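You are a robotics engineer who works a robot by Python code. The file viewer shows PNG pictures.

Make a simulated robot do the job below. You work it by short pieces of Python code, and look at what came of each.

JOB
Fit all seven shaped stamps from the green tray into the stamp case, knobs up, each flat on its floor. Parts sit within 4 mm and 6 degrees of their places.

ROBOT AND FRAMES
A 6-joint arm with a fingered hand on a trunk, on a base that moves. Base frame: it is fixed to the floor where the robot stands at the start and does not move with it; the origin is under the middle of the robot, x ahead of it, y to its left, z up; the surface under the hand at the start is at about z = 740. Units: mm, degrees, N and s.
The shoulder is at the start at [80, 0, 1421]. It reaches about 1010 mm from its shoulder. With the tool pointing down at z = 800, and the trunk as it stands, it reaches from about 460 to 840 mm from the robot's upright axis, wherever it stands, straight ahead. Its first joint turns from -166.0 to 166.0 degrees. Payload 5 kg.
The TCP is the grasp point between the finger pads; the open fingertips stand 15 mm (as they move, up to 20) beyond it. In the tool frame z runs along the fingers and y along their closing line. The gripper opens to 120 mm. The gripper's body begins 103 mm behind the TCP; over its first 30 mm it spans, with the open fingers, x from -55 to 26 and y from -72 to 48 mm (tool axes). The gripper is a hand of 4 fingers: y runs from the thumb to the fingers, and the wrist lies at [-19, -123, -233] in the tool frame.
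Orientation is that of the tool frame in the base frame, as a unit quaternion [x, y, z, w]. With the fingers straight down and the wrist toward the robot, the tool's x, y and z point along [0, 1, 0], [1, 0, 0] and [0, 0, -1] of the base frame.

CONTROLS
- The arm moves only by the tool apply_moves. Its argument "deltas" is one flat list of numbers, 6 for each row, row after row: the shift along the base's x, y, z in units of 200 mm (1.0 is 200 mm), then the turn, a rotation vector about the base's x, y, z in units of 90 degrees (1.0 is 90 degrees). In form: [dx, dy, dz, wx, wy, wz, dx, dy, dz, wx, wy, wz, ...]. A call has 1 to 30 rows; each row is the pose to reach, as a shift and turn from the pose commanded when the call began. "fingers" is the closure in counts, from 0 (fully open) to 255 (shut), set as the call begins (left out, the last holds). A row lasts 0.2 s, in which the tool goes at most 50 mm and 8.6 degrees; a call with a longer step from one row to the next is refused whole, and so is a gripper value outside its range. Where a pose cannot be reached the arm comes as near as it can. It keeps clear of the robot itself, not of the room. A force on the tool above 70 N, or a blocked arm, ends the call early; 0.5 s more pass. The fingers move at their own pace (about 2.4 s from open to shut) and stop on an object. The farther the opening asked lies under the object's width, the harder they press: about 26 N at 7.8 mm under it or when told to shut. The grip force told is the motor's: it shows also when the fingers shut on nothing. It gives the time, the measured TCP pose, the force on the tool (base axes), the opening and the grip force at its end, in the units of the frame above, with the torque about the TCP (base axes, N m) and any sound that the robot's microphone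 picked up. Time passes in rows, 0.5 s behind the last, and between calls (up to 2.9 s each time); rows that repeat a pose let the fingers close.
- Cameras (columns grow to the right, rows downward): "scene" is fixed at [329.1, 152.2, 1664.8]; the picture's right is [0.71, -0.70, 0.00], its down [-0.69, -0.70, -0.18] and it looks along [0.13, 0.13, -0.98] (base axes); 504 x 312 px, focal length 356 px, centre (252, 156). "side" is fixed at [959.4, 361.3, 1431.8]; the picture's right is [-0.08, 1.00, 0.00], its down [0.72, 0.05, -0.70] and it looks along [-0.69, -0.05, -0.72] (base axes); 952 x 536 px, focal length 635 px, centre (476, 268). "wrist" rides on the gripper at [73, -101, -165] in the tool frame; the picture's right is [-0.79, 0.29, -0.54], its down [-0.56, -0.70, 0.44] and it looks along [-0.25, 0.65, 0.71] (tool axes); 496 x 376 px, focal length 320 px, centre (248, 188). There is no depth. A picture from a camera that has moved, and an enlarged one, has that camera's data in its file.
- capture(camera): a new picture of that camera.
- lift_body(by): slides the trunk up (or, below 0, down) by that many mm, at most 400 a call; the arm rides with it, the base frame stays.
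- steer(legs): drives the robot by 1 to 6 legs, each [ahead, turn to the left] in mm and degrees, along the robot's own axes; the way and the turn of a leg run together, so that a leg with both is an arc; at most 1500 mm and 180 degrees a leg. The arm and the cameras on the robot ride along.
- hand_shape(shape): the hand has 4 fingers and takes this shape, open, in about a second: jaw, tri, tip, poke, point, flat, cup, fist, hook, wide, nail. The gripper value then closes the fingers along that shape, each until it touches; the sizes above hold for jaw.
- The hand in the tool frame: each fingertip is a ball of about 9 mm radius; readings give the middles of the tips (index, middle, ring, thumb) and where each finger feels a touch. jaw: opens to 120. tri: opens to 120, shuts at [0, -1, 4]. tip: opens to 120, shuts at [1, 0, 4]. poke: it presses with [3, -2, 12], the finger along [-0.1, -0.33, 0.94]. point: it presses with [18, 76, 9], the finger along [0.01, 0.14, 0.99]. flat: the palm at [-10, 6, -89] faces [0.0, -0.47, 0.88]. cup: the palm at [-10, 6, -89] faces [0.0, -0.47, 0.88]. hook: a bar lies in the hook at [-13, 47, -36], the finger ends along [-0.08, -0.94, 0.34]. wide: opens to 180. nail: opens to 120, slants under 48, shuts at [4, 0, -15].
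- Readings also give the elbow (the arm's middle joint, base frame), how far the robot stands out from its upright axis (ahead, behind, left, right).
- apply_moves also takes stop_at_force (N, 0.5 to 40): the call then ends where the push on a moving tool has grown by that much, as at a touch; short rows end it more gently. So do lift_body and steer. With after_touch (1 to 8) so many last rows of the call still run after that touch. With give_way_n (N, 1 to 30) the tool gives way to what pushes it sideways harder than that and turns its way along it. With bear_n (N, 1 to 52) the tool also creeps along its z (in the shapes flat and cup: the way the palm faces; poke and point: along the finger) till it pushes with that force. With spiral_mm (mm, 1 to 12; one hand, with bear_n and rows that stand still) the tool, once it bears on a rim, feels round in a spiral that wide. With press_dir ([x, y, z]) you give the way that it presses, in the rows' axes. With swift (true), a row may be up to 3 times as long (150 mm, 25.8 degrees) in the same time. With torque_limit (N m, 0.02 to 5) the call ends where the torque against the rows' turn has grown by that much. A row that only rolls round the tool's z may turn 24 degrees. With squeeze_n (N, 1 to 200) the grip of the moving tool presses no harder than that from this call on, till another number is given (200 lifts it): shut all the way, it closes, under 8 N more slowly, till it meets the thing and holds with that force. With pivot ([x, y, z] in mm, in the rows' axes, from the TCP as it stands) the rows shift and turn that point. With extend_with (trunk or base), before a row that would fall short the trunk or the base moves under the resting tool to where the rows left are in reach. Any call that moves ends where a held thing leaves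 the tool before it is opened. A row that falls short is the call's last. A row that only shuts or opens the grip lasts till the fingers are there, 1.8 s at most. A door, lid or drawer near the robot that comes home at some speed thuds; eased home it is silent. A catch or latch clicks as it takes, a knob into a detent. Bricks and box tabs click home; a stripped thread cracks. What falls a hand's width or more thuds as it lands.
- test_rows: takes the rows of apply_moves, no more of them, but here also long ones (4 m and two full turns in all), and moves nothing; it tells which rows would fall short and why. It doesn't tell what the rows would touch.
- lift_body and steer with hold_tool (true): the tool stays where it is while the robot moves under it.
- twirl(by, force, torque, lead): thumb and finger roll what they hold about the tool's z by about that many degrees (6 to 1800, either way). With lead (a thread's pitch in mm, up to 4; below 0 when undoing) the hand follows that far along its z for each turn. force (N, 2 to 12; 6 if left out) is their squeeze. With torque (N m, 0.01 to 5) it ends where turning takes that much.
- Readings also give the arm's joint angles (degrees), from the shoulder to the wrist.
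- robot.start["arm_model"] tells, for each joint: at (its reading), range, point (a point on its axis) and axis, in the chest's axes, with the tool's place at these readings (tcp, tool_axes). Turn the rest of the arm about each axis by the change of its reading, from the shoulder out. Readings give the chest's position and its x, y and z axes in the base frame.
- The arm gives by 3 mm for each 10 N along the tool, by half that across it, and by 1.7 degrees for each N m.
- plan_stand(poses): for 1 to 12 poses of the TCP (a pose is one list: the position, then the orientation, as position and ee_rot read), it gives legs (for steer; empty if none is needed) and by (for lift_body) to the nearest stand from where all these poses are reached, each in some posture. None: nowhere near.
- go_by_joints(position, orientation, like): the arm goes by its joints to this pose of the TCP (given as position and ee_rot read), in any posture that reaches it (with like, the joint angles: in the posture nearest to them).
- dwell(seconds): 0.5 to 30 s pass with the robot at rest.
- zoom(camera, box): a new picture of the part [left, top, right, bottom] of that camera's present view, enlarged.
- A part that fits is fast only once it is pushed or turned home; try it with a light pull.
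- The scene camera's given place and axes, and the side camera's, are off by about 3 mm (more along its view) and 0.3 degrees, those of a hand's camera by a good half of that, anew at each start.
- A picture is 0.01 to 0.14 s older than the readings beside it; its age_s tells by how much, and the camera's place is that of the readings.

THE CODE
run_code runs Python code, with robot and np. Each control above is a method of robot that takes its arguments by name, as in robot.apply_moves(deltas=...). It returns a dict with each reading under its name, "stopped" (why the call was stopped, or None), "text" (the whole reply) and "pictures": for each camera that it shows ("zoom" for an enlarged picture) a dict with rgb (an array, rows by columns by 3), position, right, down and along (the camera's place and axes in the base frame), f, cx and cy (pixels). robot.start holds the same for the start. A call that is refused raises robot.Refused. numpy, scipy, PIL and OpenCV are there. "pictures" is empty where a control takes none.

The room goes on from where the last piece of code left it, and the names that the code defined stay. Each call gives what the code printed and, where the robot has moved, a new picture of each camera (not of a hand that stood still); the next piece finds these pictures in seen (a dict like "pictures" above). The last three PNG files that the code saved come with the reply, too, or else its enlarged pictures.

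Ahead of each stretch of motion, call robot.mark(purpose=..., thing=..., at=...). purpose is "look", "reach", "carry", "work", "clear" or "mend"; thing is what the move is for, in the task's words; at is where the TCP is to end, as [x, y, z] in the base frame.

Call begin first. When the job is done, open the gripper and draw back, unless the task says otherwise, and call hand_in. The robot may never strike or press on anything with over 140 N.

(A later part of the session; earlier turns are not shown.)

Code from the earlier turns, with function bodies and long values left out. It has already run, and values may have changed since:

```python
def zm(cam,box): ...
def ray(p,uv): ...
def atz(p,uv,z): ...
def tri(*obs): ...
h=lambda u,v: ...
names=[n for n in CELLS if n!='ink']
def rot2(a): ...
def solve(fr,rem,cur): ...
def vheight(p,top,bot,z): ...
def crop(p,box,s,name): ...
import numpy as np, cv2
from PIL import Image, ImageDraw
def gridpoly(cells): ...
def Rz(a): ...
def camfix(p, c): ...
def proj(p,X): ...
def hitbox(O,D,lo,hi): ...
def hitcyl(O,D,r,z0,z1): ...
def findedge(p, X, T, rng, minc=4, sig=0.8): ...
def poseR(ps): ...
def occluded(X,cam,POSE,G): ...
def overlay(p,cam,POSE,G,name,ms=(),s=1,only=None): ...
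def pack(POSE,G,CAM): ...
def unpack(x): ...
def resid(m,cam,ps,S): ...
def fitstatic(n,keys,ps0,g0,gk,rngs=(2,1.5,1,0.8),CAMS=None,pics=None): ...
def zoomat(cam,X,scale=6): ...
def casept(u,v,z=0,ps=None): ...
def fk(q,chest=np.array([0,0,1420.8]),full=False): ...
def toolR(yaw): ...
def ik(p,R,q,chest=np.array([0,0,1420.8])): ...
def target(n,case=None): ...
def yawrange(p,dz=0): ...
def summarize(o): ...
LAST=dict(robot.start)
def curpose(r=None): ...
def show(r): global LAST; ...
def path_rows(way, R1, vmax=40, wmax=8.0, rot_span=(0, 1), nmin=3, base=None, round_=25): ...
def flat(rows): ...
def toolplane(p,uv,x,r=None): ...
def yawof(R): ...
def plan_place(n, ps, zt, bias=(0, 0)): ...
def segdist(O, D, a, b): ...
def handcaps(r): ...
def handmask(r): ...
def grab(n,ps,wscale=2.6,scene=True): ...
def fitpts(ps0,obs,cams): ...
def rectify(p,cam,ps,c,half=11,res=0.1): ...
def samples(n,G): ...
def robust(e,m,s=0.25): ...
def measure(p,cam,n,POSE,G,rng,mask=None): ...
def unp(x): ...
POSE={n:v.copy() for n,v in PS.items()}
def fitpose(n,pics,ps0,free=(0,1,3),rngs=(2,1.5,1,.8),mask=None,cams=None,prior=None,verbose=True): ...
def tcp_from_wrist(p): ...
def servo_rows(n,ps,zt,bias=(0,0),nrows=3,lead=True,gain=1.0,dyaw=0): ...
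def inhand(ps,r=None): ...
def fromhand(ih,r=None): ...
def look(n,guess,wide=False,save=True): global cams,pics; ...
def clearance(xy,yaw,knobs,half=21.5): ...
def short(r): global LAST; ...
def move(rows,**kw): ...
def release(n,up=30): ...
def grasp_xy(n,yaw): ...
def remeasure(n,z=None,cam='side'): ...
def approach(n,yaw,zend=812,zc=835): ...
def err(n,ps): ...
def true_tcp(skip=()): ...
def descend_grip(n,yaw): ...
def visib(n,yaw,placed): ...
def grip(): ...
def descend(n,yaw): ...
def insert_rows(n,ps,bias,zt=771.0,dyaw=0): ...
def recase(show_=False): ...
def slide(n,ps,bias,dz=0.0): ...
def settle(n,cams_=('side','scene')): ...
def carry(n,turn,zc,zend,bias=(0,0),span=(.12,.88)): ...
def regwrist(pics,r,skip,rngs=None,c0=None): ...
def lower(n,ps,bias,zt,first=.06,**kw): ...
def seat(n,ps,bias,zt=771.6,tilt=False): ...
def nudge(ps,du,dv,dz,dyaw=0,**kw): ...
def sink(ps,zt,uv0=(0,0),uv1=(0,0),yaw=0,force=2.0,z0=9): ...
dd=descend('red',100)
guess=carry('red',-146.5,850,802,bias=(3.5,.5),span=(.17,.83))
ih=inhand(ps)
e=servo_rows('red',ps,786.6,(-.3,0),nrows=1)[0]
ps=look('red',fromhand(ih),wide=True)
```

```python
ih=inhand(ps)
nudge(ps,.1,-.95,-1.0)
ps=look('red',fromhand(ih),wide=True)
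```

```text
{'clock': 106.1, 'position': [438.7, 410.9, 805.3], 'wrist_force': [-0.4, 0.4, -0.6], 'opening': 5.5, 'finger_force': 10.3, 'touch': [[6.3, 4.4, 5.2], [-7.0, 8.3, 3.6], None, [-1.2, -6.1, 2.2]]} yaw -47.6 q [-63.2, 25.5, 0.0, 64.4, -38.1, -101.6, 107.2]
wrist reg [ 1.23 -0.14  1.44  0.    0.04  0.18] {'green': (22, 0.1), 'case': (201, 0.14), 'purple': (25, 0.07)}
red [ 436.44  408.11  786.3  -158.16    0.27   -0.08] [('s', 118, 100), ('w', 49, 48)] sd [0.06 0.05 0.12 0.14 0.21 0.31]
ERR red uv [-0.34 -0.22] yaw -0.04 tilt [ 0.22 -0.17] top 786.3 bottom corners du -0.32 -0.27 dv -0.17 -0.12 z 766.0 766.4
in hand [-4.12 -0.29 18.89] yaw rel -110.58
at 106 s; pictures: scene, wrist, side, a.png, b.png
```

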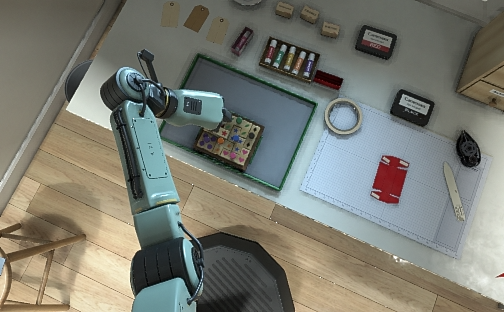

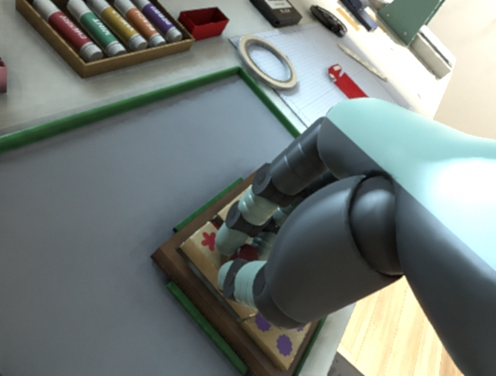

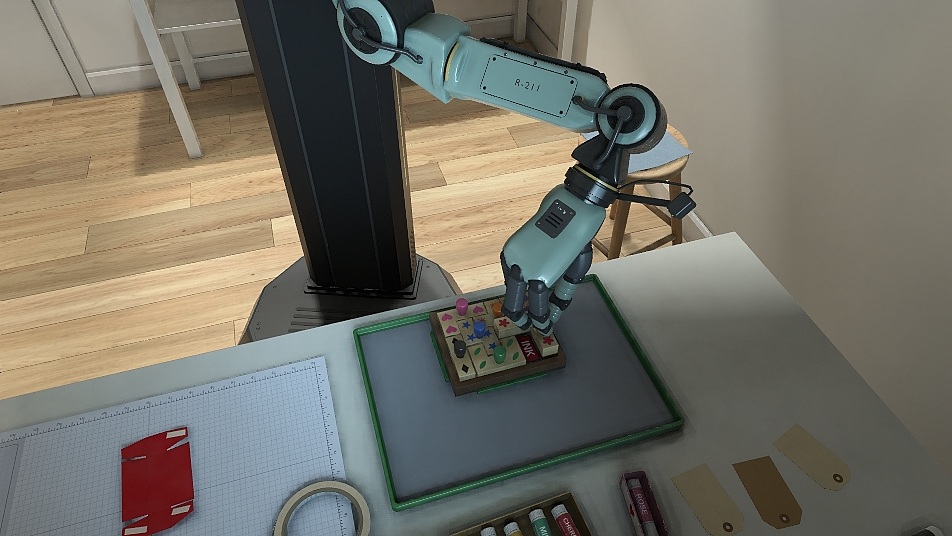

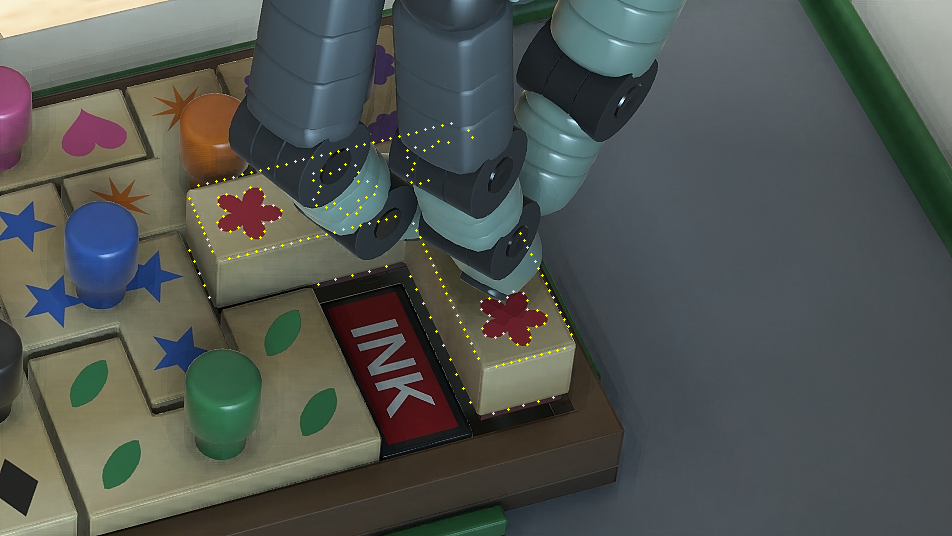

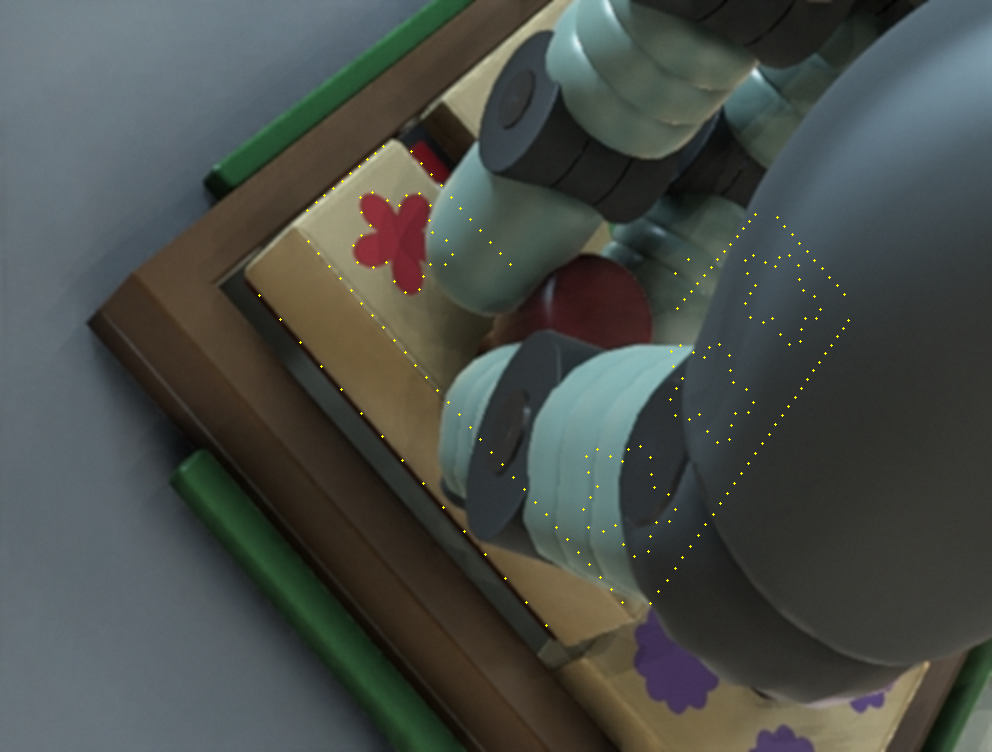

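```python
ih=inhand(ps);H=ps[2]-771.3
d=rot2(POSE['case'][3])@np.array([0,.1])
move([[d[0]/200,d[1]/200,-z/200,0,0,0] for z in(1,2.5,4,6,9,12,H-1.2,H)],stop_at_force=2.2);print(LAST['fingertips'])
ps=look('red',fromhand(ih),wide=True)
```

```text
{'clock': 108.0, 'position': [436.7, 410.7, 789.7], 'wrist_force': [0.2, 0.9, 1.2], 'opening': 5.5, 'finger_force': 10.0, 'touch': [[6.1, 4.2, 4.8], [-7.6, 7.8, 4.0], None, [-1.2, -5.6, 3.1]]} yaw -47.6 q [-63.2, 25.9, 0.0, 61.3, -37.8, -99.4, 109.0]
[[11.6, 6.7, 5.2], [-11.0, 12.0, 4.9], [-33.1, -5.3, -77.9], [0.1, -14.8, 3.2]]
wrist reg [ 0.83  0.7   1.12 -0.06 -0.05  0.22] {'ink': (20, 0.02), 'case': (162, 0.08), 'green': (5, 0.1), 'purple': (9, 0.09)}
red [ 436.07  407.92  771.61 -158.21   -0.18   -0.19] [('s', 96, 81), ('w', 41, 41)] sd [0.06 0.06 0.18 0.19 0.36 0.53]
ERR red uv [-0.75 -0.25] yaw -0.09 tilt [-0.24 -0.11] top 771.6 bottom corners du -0.8 -0.7 dv -0.38 -0.28 z 751.5 751.8
in hand [-2.88  0.83 18.06] yaw rel -110.62
at 108 s; pictures: scene, wrist, side, a.png, b.png
```

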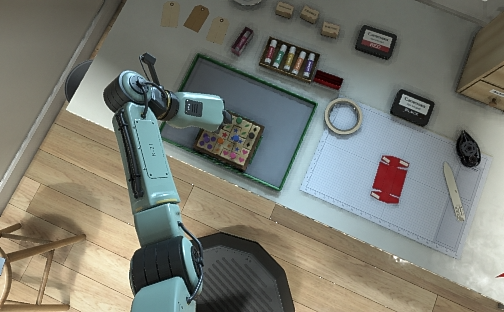

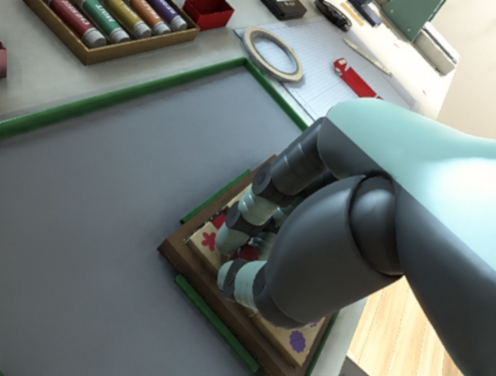

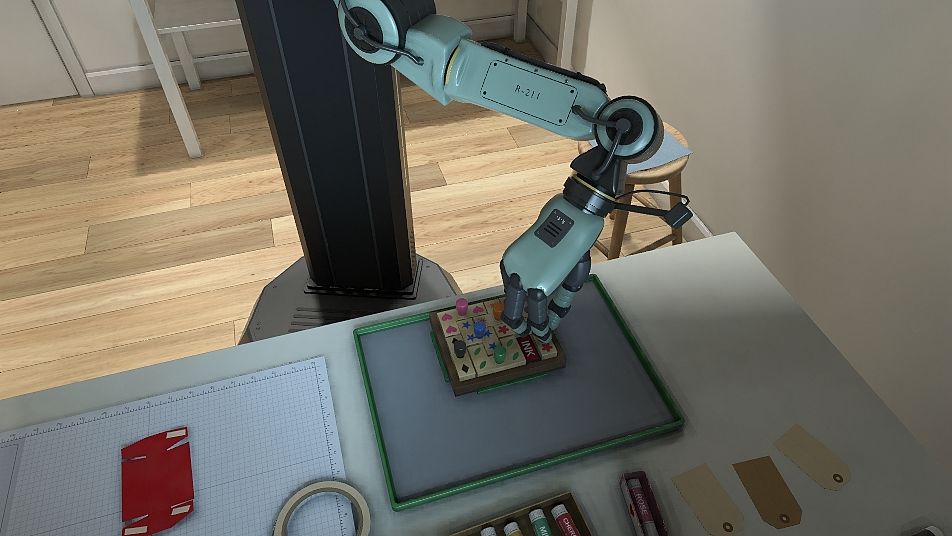

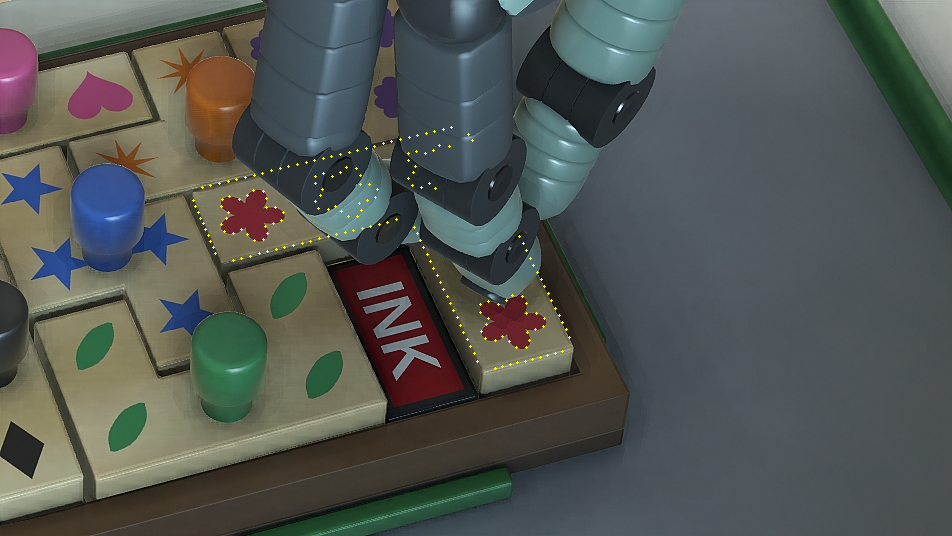

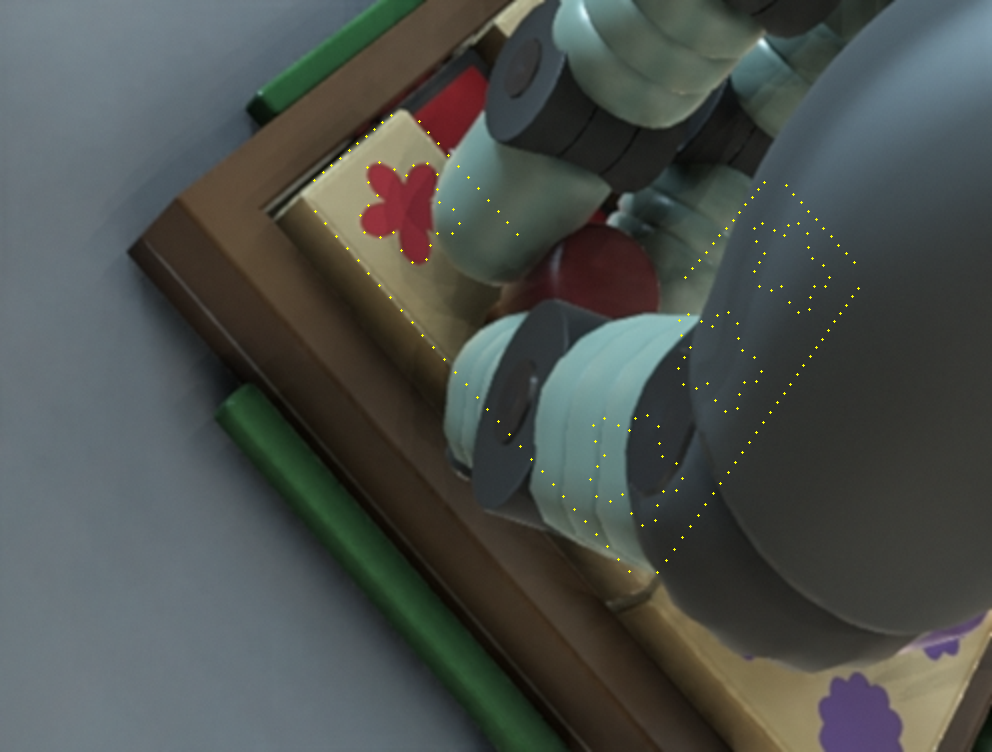

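```python
release('red')
P,R=curpose()
robot.mark(purpose='clear',thing='red stamp',at=[430,470,960])
rows=path_rows([np.r_[P[:2],870],[430,470,960]],toolR(10),vmax=34,rot_span=(.1,1))
t=robot.test_rows(deltas=flat(rows));print(t['text'])
assert 'every row is in reach' in t['text']
move(rows,fingers=0)
POSE['red']=POSE['red'][:4]
q,q2,pc=recase()
pw={'w%d'%i:zm('wrist',bx) for i,bx in enumerate([[0,224,200,376],[100,224,300,376],[200,224,400,376],[0,112,200,264]])}
for n in names:
    try:settle(n)
    except Exception as e:print(n,e)
p=zoomat('side',casept(0,0),4.5);Image.fromarray(p['rgb']).resize((1904,1072),Image.BICUBIC).save('a.png')
p=zoomat('scene',casept(0,0),4.5);Image.fromarray(p['rgb']).resize((1008,624),Image.BICUBIC).save('b.png')
```

```text
{'clock': 110.4, 'position': [437.7, 410.9, 818.8], 'wrist_force': [-0.1, 0.0, 0.1], 'opening': 26.0, 'finger_force': 0.1} yaw -47.5 q [-63.2, 25.2, 0.0, 67.4, -38.4, -103.7, 105.5]
every row is in reach
fingertips at the last pose, as now bent (base frame): [[450.0, 484.0, 955.0], [455.0, 463.0, 956.0], [428.0, 435.0, 1026.0], [407.0, 465.0, 955.0]]
{'clock': 112.9, 'position': [430.5, 469.9, 958.8], 'wrist_force': [1.0, 0.4, -0.2], 'opening': 113.9, 'finger_force': 0.2} yaw 10.3 q [-61.6, 19.9, 0.0, 100.9, -28.4, -94.5, 42.3]
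case [436.69 349.13 765.    21.94] [('s0', 107, 63), ('s1', 78, 52), ('s2', 120, 94), ('s3', 178, 111)] sd [0.03 0.03 0.03]
ink [455.2  392.16 764.87  21.85] [('s', 60, 60)] sd [0.09 0.06 0.32]
case change uv [-0.09 -0.04] 0.05654028240712705 ink [-0.    0.01]
purple [388.9  377.69 771.65 111.91  -0.08   0.06] [('s', 129, 122), ('c', 153, 132)] sd [0.03 0.03 0.06 0.1  0.2  0.22]
ERR purple uv [-0.79  0.28] yaw 0.03 tilt [-0.05  0.09] top 771.7 bottom corners du -0.84 -0.81 dv 0.25 0.27 z 751.6 751.7
ERR purple uv [-0.78  0.26] yaw 0.01 tilt [0. 0.] top 771.7 bottom corners du -0.78 -0.78 dv 0.26 0.26 z 751.7 751.7
blue [444.39 328.   771.69  22.57  -0.51  -0.59] [('s', 139, 120), ('c', 148, 115)] sd [0.03 0.03 0.06 0.08 0.24 0.25]
ERR blue uv [-0.82 -0.52] yaw 0.69 tilt [-0.7  -0.36] top 771.7 bottom corners du -0.95 -0.43 dv -1.15 -0.37 z 751.4 752.0
ERR blue uv [-0.81 -0.52] yaw 0.66 tilt [0. 0.] top 771.7 bottom corners du -1.05 -0.56 dv -0.9 -0.15 z 751.7 751.7
black [477.46 305.91 771.67  21.83  -0.63  -0.53] [('s', 102, 98), ('c', 93, 82)] sd [0.05 0.03 0.09 0.08 0.77 0.35]
ERR black uv [-0.36 -0.34] yaw -0.05 tilt [-0.78 -0.26] top 771.7 bottom corners du -0.28 -0.26 dv -0.64 -0.58 z 751.4 752.0
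ERR black uv [-0.34 -0.35] yaw -0.02 tilt [0. 0.] top 771.7 bottom corners du -0.34 -0.33 dv -0.36 -0.34 z 751.7 751.7
orange [ 411.84  350.81  771.46 -158.72   -0.69    0.02] [('s', 75, 62), ('c', 116, 83)] sd [0.05 0.05 0.16 0.14 0.47 0.26]
ERR orange uv [-0.53 -0.22] yaw -0.60 tilt [-0.63  0.28] top 771.5 bottom corners du -0.97 -0.52 dv -0.55 -0.1 z 751.3 751.9
ERR orange uv [-0.51 -0.26] yaw -0.66 tilt [0. 0.] top 771.7 bottom corners du -0.88 -0.39 dv -0.38 0.11 z 751.7 751.7
red [ 435.53  408.18  771.74 -157.46    0.02    0.01] [('s', 193, 185), ('c', 202, 172)] sd [0.03 0.03 0.07 0.05 0.12 0.15]
ERR red uv [-1.16  0.19] yaw 0.66 tilt [ 0.02 -0.  ] top 771.7 bottom corners du -1.28 -0.53 dv -0.17 0.58 z 751.7 751.7
ERR red uv [-1.17  0.2 ] yaw 0.66 tilt [0. 0.] top 771.7 bottom corners du -1.29 -0.54 dv -0.17 0.58 z 751.7 751.7
pink [407.45 301.83 771.63  21.83  -0.01  -0.21] [('s', 163, 143), ('c', 141, 106)] sd [0.03 0.03 0.06 0.07 0.19 0.19]
ERR pink uv [-0.85 -0.03] yaw -0.05 tilt [-0.08 -0.19] top 771.6 bottom corners du -0.82 -0.76 dv -0.09 -0.05 z 751.6 751.8
ERR pink uv [-0.84 -0.03] yaw -0.07 tilt [0. 0.] top 771.7 bottom corners du -0.88 -0.8 dv -0.07 -0.02 z 751.7 751.7
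green [482.07 356.12 771.8  -67.6    0.15  -0.28] [('s', 201, 167), ('c', 188, 147)] sd [0.03 0.02 0.07 0.05 0.13 0.18]
ERR green uv [0.62 0.54] yaw 0.52 tilt [ 0.03 -0.31] top 771.8 bottom corners du 0.44 1.03 dv 0.25 0.65 z 751.6 751.9
ERR green uv [0.63 0.54] yaw 0.53 tilt [0. 0.] top 771.7 bottom corners du 0.33 0.93 dv 0.24 0.64 z 751.7 751.7
at 120 s; pictures: scene, wrist, side, a.png, b.png
```

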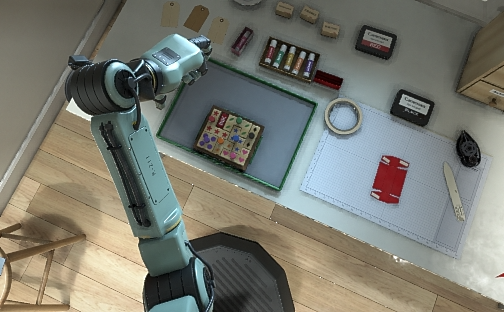

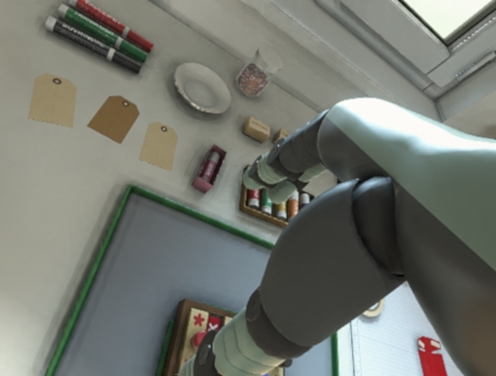

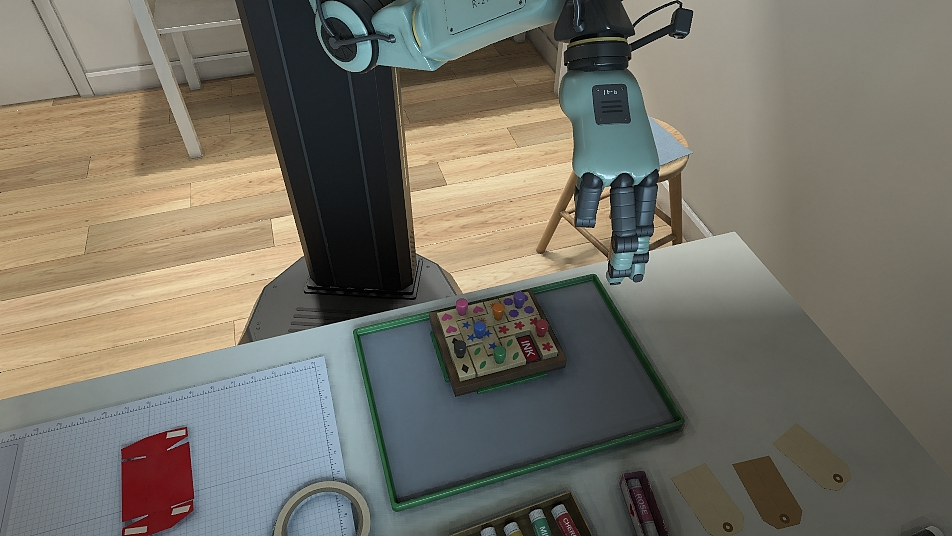

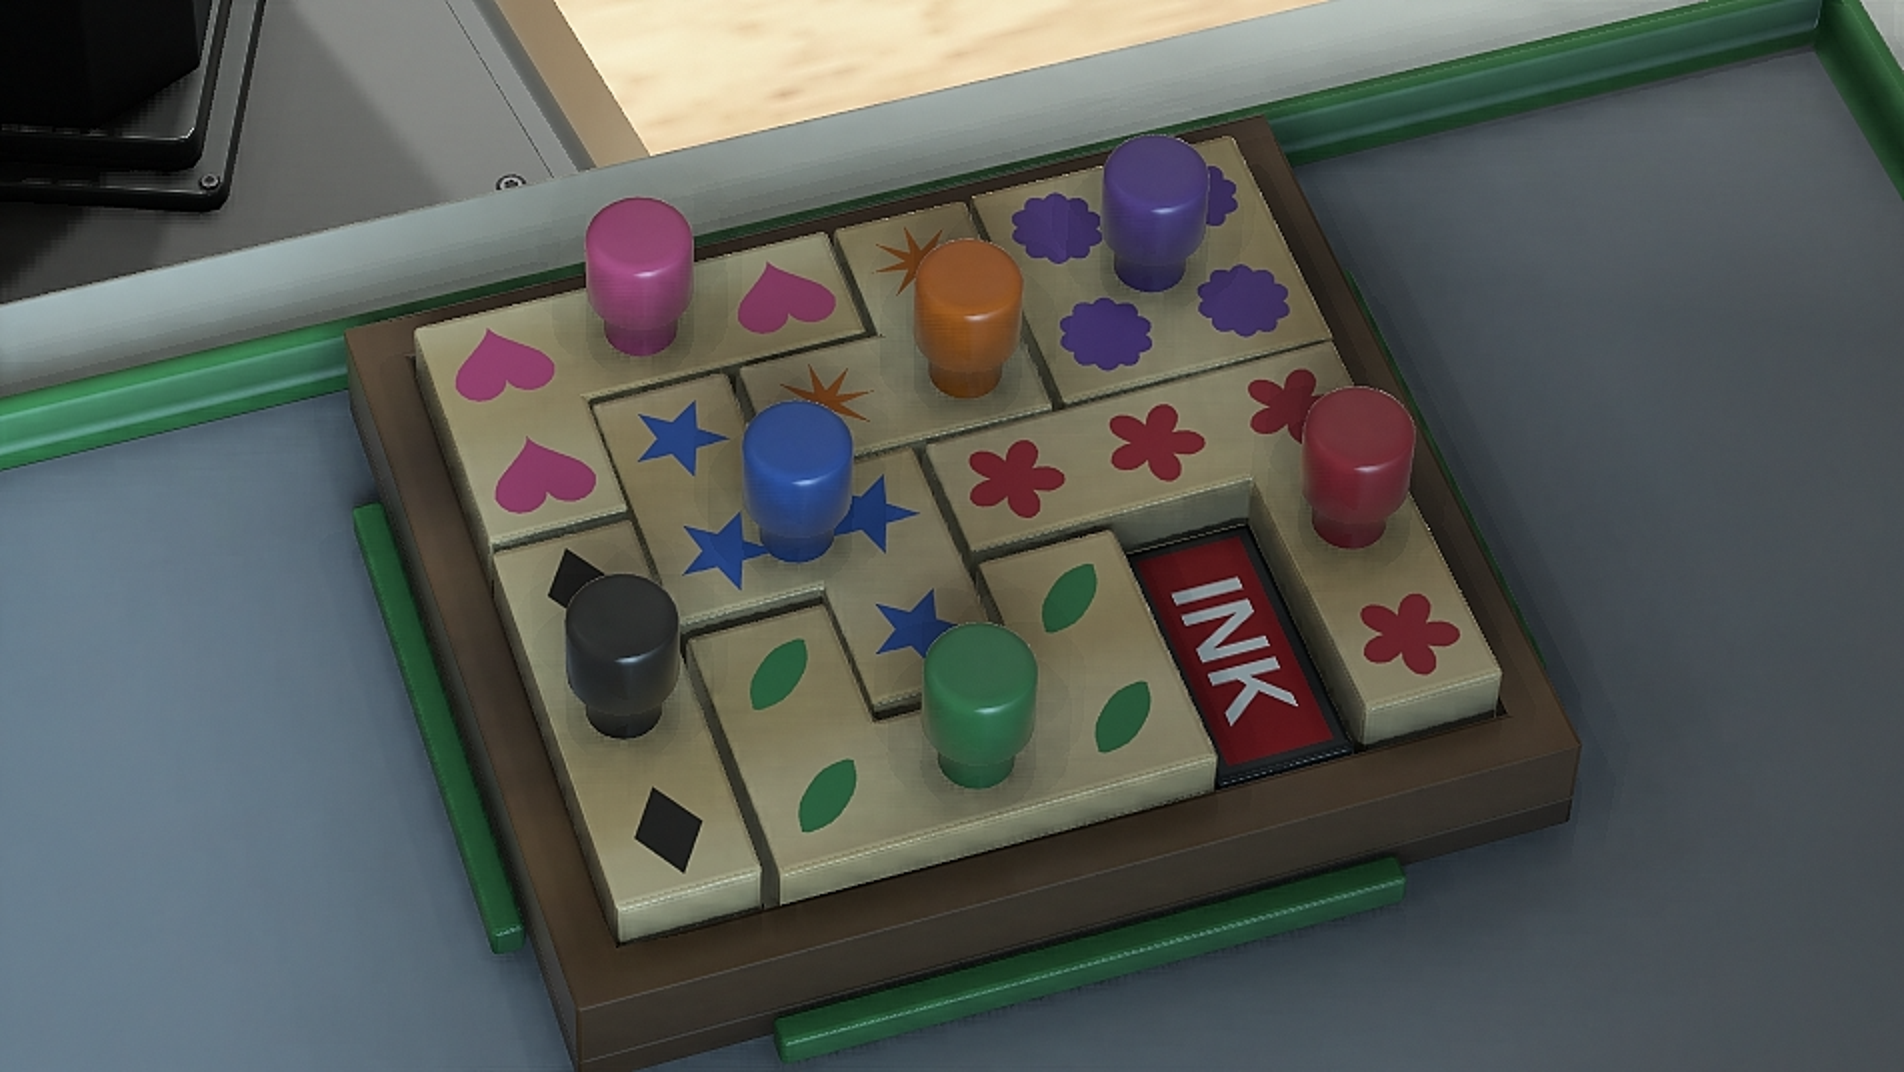

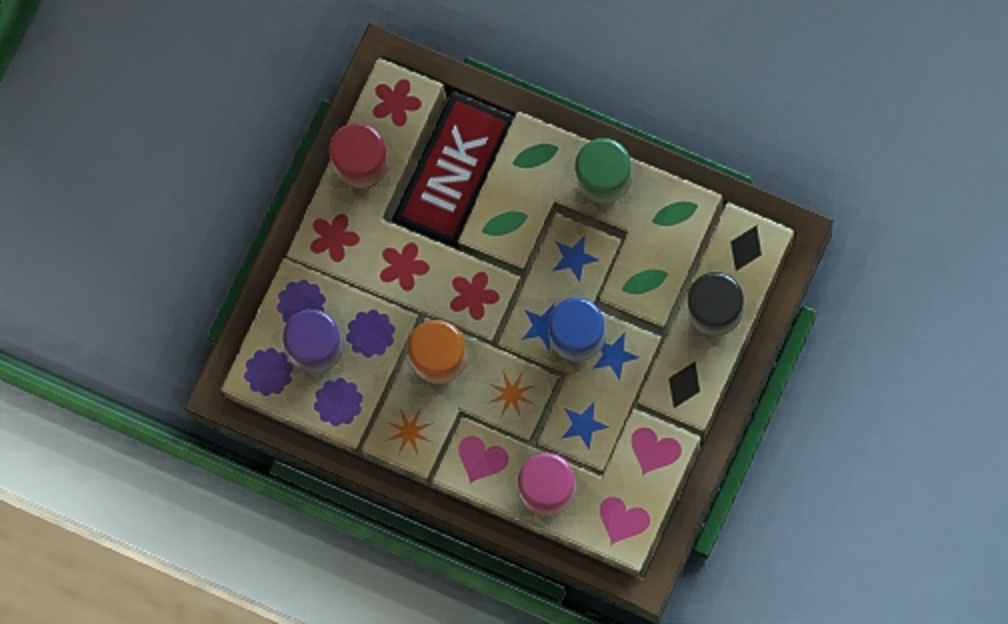

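Request:
hand_in()

```text
Handed in.
```

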